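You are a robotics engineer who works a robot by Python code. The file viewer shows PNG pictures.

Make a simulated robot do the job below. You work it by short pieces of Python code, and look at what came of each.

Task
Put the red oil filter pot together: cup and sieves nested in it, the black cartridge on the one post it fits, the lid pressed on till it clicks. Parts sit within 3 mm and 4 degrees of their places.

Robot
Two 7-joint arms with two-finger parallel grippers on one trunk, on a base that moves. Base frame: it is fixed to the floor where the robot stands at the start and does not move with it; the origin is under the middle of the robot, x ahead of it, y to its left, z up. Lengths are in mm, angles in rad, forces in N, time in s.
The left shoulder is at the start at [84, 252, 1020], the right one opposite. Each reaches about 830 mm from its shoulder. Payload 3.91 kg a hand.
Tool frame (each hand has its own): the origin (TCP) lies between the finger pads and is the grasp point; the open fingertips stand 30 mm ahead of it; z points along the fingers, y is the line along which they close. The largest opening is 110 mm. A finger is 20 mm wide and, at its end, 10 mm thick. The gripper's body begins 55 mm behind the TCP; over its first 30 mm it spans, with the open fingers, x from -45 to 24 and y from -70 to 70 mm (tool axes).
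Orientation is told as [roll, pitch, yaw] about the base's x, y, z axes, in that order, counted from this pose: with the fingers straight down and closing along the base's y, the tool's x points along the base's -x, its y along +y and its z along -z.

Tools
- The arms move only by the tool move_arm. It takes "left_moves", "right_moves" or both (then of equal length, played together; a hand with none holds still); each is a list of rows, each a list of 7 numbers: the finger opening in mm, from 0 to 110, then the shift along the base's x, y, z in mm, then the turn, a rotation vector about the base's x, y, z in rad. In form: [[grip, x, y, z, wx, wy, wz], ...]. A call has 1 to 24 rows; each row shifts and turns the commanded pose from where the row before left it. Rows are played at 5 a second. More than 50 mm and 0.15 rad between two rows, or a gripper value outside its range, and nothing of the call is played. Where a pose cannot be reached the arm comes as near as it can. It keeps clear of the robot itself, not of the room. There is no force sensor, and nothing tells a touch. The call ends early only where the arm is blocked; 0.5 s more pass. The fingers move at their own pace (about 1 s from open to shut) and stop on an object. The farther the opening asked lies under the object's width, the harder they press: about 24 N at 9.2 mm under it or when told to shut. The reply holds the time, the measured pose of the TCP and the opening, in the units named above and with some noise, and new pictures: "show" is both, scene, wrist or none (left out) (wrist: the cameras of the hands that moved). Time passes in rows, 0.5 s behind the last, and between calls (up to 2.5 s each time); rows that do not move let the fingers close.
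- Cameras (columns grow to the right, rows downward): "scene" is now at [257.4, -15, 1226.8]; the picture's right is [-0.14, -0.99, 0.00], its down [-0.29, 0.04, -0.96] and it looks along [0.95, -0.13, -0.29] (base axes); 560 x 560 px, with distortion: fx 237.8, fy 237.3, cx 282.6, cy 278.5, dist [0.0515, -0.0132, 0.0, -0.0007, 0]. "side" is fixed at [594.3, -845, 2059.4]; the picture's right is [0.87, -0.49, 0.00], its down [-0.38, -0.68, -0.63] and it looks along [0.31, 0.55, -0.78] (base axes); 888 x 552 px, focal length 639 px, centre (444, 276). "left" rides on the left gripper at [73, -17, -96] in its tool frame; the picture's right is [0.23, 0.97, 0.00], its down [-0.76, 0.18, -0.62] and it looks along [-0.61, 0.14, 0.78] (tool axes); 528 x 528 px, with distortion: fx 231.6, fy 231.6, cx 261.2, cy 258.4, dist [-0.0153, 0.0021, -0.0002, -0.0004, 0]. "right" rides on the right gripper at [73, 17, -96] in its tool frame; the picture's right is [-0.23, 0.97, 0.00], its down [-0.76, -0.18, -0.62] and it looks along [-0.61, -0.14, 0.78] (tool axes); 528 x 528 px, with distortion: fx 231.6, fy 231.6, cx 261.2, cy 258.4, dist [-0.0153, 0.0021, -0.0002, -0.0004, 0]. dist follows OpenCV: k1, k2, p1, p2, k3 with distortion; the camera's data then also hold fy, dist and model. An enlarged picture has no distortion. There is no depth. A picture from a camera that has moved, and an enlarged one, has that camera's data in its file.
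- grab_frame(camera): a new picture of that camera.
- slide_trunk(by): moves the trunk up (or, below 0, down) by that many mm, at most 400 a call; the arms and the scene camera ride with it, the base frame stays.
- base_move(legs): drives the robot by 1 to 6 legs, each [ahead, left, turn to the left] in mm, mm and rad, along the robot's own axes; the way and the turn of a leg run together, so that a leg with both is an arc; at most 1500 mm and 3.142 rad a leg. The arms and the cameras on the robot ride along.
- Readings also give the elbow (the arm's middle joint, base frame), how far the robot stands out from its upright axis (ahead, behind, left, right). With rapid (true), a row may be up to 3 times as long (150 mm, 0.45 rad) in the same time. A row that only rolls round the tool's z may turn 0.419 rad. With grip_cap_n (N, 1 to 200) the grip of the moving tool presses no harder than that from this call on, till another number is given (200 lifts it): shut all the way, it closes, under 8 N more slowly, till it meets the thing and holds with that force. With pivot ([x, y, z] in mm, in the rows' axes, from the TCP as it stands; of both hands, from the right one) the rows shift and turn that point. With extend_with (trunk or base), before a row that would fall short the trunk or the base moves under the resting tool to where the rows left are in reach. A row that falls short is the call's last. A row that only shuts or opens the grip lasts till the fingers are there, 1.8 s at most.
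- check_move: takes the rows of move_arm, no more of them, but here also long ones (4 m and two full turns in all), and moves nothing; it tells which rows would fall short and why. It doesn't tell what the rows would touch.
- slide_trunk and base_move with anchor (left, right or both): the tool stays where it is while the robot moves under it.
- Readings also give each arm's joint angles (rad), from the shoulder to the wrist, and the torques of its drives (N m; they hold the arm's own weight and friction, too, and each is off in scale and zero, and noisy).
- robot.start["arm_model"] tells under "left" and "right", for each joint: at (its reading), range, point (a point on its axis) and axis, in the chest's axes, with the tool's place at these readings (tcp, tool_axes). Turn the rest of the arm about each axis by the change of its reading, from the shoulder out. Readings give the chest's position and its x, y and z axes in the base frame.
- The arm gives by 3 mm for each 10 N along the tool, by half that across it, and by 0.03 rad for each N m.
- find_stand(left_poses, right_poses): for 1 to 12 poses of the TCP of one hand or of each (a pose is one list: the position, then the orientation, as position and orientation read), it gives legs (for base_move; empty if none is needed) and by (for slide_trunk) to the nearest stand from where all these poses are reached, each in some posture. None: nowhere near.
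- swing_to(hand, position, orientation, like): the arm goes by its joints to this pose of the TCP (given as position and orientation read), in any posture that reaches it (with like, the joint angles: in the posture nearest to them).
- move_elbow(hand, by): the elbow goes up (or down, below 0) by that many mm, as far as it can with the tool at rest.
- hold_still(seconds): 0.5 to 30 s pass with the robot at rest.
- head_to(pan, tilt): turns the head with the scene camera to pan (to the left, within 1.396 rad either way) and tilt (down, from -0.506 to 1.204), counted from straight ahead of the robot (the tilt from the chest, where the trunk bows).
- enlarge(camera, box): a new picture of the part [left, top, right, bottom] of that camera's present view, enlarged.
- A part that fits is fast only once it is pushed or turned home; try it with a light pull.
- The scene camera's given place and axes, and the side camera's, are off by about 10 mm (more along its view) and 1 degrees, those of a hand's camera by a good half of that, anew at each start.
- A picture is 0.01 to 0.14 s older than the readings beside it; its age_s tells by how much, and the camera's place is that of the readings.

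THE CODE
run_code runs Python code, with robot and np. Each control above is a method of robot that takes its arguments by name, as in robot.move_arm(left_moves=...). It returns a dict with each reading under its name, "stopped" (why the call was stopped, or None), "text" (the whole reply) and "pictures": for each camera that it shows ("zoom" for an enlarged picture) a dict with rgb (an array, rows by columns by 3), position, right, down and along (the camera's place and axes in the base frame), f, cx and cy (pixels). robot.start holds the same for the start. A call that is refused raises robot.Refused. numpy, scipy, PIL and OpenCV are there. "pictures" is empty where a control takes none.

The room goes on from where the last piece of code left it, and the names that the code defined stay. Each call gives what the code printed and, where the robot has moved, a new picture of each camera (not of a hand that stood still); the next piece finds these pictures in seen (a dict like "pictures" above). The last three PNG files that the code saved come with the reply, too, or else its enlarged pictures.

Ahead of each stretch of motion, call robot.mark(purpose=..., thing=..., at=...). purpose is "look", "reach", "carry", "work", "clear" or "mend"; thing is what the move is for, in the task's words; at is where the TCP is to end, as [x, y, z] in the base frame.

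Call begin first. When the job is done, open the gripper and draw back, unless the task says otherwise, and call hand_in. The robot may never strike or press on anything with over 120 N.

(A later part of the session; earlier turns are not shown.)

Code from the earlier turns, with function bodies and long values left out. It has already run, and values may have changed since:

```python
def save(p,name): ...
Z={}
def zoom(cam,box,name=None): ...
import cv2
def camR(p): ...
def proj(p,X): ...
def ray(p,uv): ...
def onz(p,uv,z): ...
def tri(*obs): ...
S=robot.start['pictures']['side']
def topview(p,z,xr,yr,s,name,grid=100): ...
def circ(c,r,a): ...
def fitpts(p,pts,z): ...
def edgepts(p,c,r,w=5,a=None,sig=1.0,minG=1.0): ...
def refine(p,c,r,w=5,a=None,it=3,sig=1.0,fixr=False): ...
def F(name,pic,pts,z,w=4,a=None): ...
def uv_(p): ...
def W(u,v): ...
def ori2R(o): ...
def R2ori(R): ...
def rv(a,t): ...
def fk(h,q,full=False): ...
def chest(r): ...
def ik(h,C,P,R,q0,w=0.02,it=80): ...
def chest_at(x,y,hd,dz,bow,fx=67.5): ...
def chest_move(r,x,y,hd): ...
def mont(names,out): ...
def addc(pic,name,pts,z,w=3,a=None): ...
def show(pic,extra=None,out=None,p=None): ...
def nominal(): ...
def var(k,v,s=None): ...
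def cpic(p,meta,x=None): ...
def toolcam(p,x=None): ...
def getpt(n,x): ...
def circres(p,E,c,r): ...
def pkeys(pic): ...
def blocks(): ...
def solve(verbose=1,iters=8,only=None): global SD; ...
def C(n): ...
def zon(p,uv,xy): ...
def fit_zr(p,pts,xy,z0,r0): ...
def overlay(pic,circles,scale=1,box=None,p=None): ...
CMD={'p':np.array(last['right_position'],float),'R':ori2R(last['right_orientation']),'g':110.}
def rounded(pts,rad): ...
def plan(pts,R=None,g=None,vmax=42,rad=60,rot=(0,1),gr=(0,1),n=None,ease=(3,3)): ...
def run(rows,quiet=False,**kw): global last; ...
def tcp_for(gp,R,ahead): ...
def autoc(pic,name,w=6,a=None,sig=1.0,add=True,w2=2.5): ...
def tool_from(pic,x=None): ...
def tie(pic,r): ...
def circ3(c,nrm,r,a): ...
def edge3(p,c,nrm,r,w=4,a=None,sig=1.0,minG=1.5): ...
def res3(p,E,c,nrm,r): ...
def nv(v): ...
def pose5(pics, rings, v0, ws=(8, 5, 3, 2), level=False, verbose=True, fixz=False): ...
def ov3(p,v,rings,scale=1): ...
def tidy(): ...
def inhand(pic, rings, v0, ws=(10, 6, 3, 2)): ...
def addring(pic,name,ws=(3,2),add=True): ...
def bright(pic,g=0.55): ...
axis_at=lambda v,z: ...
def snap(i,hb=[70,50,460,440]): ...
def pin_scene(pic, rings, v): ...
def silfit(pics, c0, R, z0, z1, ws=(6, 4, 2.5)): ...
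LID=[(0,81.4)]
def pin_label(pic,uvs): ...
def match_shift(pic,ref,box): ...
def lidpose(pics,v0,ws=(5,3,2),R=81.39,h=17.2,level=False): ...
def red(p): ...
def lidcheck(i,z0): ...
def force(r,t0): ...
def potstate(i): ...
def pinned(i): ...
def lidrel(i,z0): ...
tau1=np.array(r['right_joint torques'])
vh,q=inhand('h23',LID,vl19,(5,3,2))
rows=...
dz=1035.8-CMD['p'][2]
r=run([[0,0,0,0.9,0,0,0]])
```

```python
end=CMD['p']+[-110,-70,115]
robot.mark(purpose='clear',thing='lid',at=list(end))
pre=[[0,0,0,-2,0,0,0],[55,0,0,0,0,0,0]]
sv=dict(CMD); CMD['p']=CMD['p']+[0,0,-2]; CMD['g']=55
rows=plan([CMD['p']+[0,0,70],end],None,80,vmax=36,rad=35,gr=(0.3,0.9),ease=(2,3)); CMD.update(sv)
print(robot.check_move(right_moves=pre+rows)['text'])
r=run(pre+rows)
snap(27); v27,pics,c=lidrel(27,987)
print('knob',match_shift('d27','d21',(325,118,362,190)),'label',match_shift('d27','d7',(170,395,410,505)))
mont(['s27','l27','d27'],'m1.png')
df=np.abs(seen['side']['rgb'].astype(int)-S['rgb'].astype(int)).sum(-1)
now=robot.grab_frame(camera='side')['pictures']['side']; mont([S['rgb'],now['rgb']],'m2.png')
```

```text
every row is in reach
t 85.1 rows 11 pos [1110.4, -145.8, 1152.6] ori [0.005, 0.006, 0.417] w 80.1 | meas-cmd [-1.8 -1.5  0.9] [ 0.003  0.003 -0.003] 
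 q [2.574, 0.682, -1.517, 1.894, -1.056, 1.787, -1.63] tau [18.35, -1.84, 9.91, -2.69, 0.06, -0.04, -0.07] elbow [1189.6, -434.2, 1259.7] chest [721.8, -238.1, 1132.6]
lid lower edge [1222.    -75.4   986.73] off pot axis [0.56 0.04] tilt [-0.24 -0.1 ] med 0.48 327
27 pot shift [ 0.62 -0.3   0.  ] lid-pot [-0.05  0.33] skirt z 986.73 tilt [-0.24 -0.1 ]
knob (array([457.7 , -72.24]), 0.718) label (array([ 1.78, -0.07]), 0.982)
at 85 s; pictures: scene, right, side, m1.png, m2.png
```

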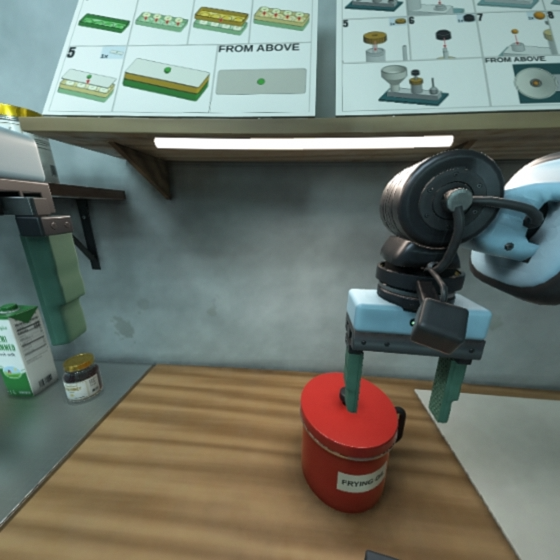

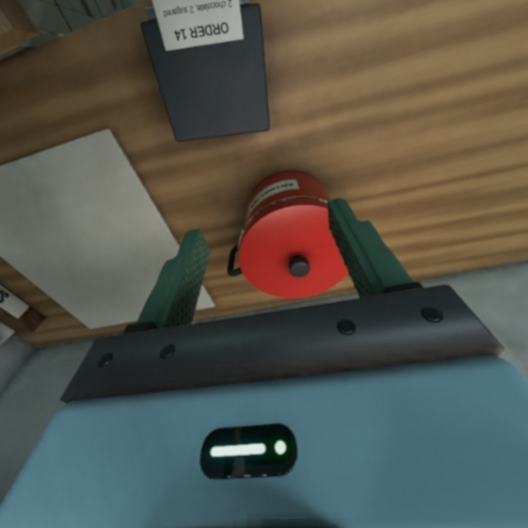

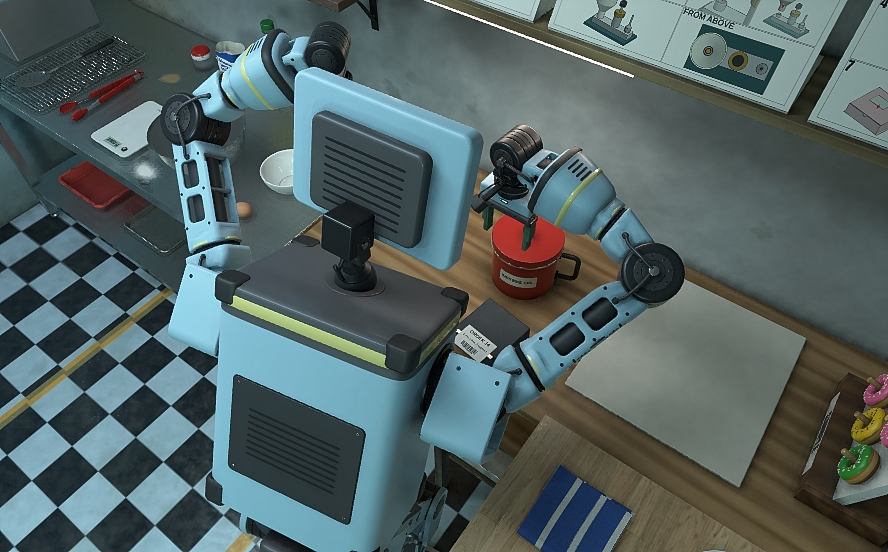

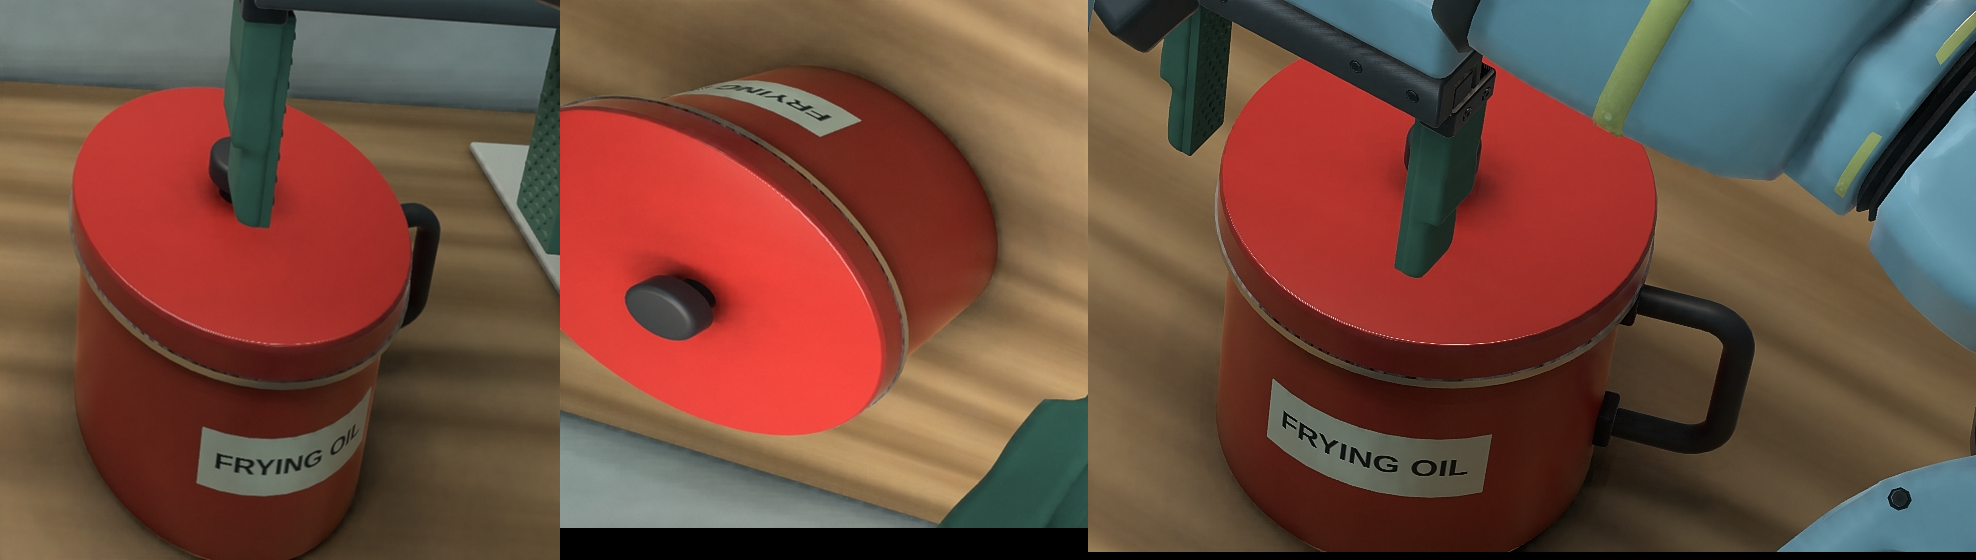

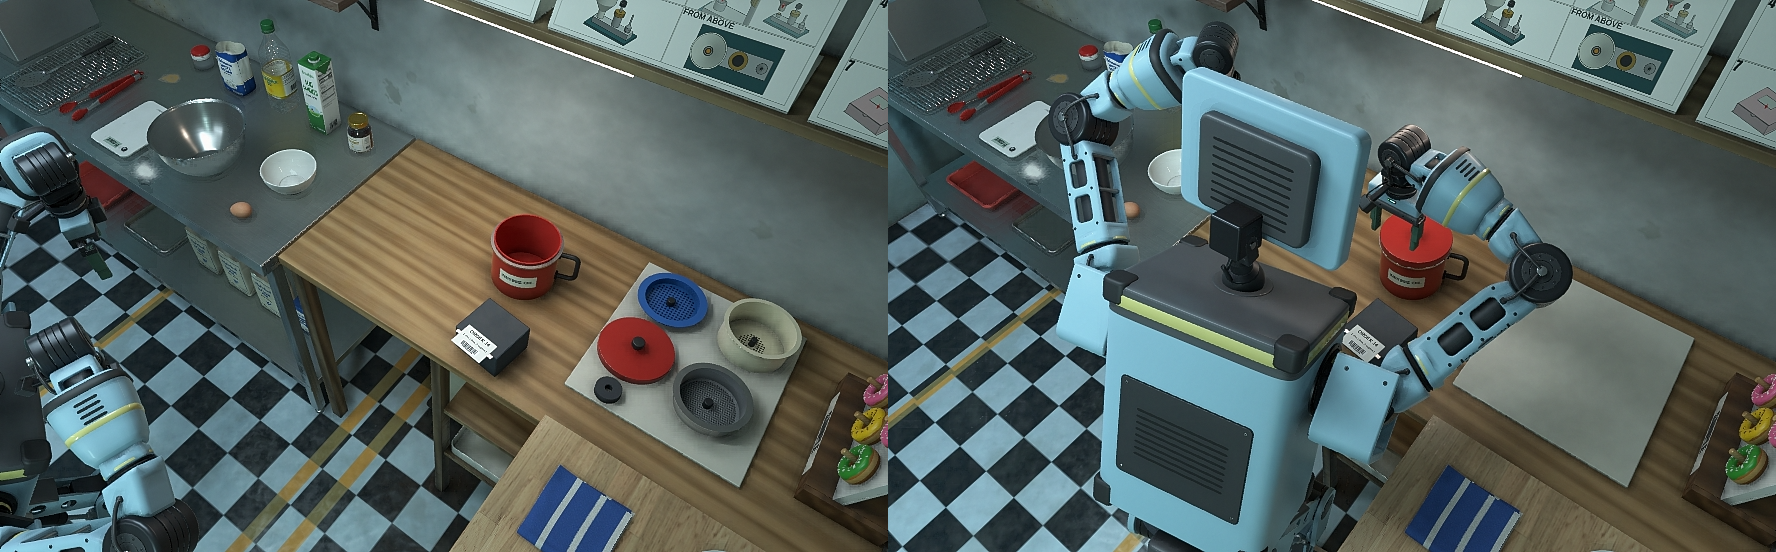

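Request:
hand_in()

```text
Handed in.
```

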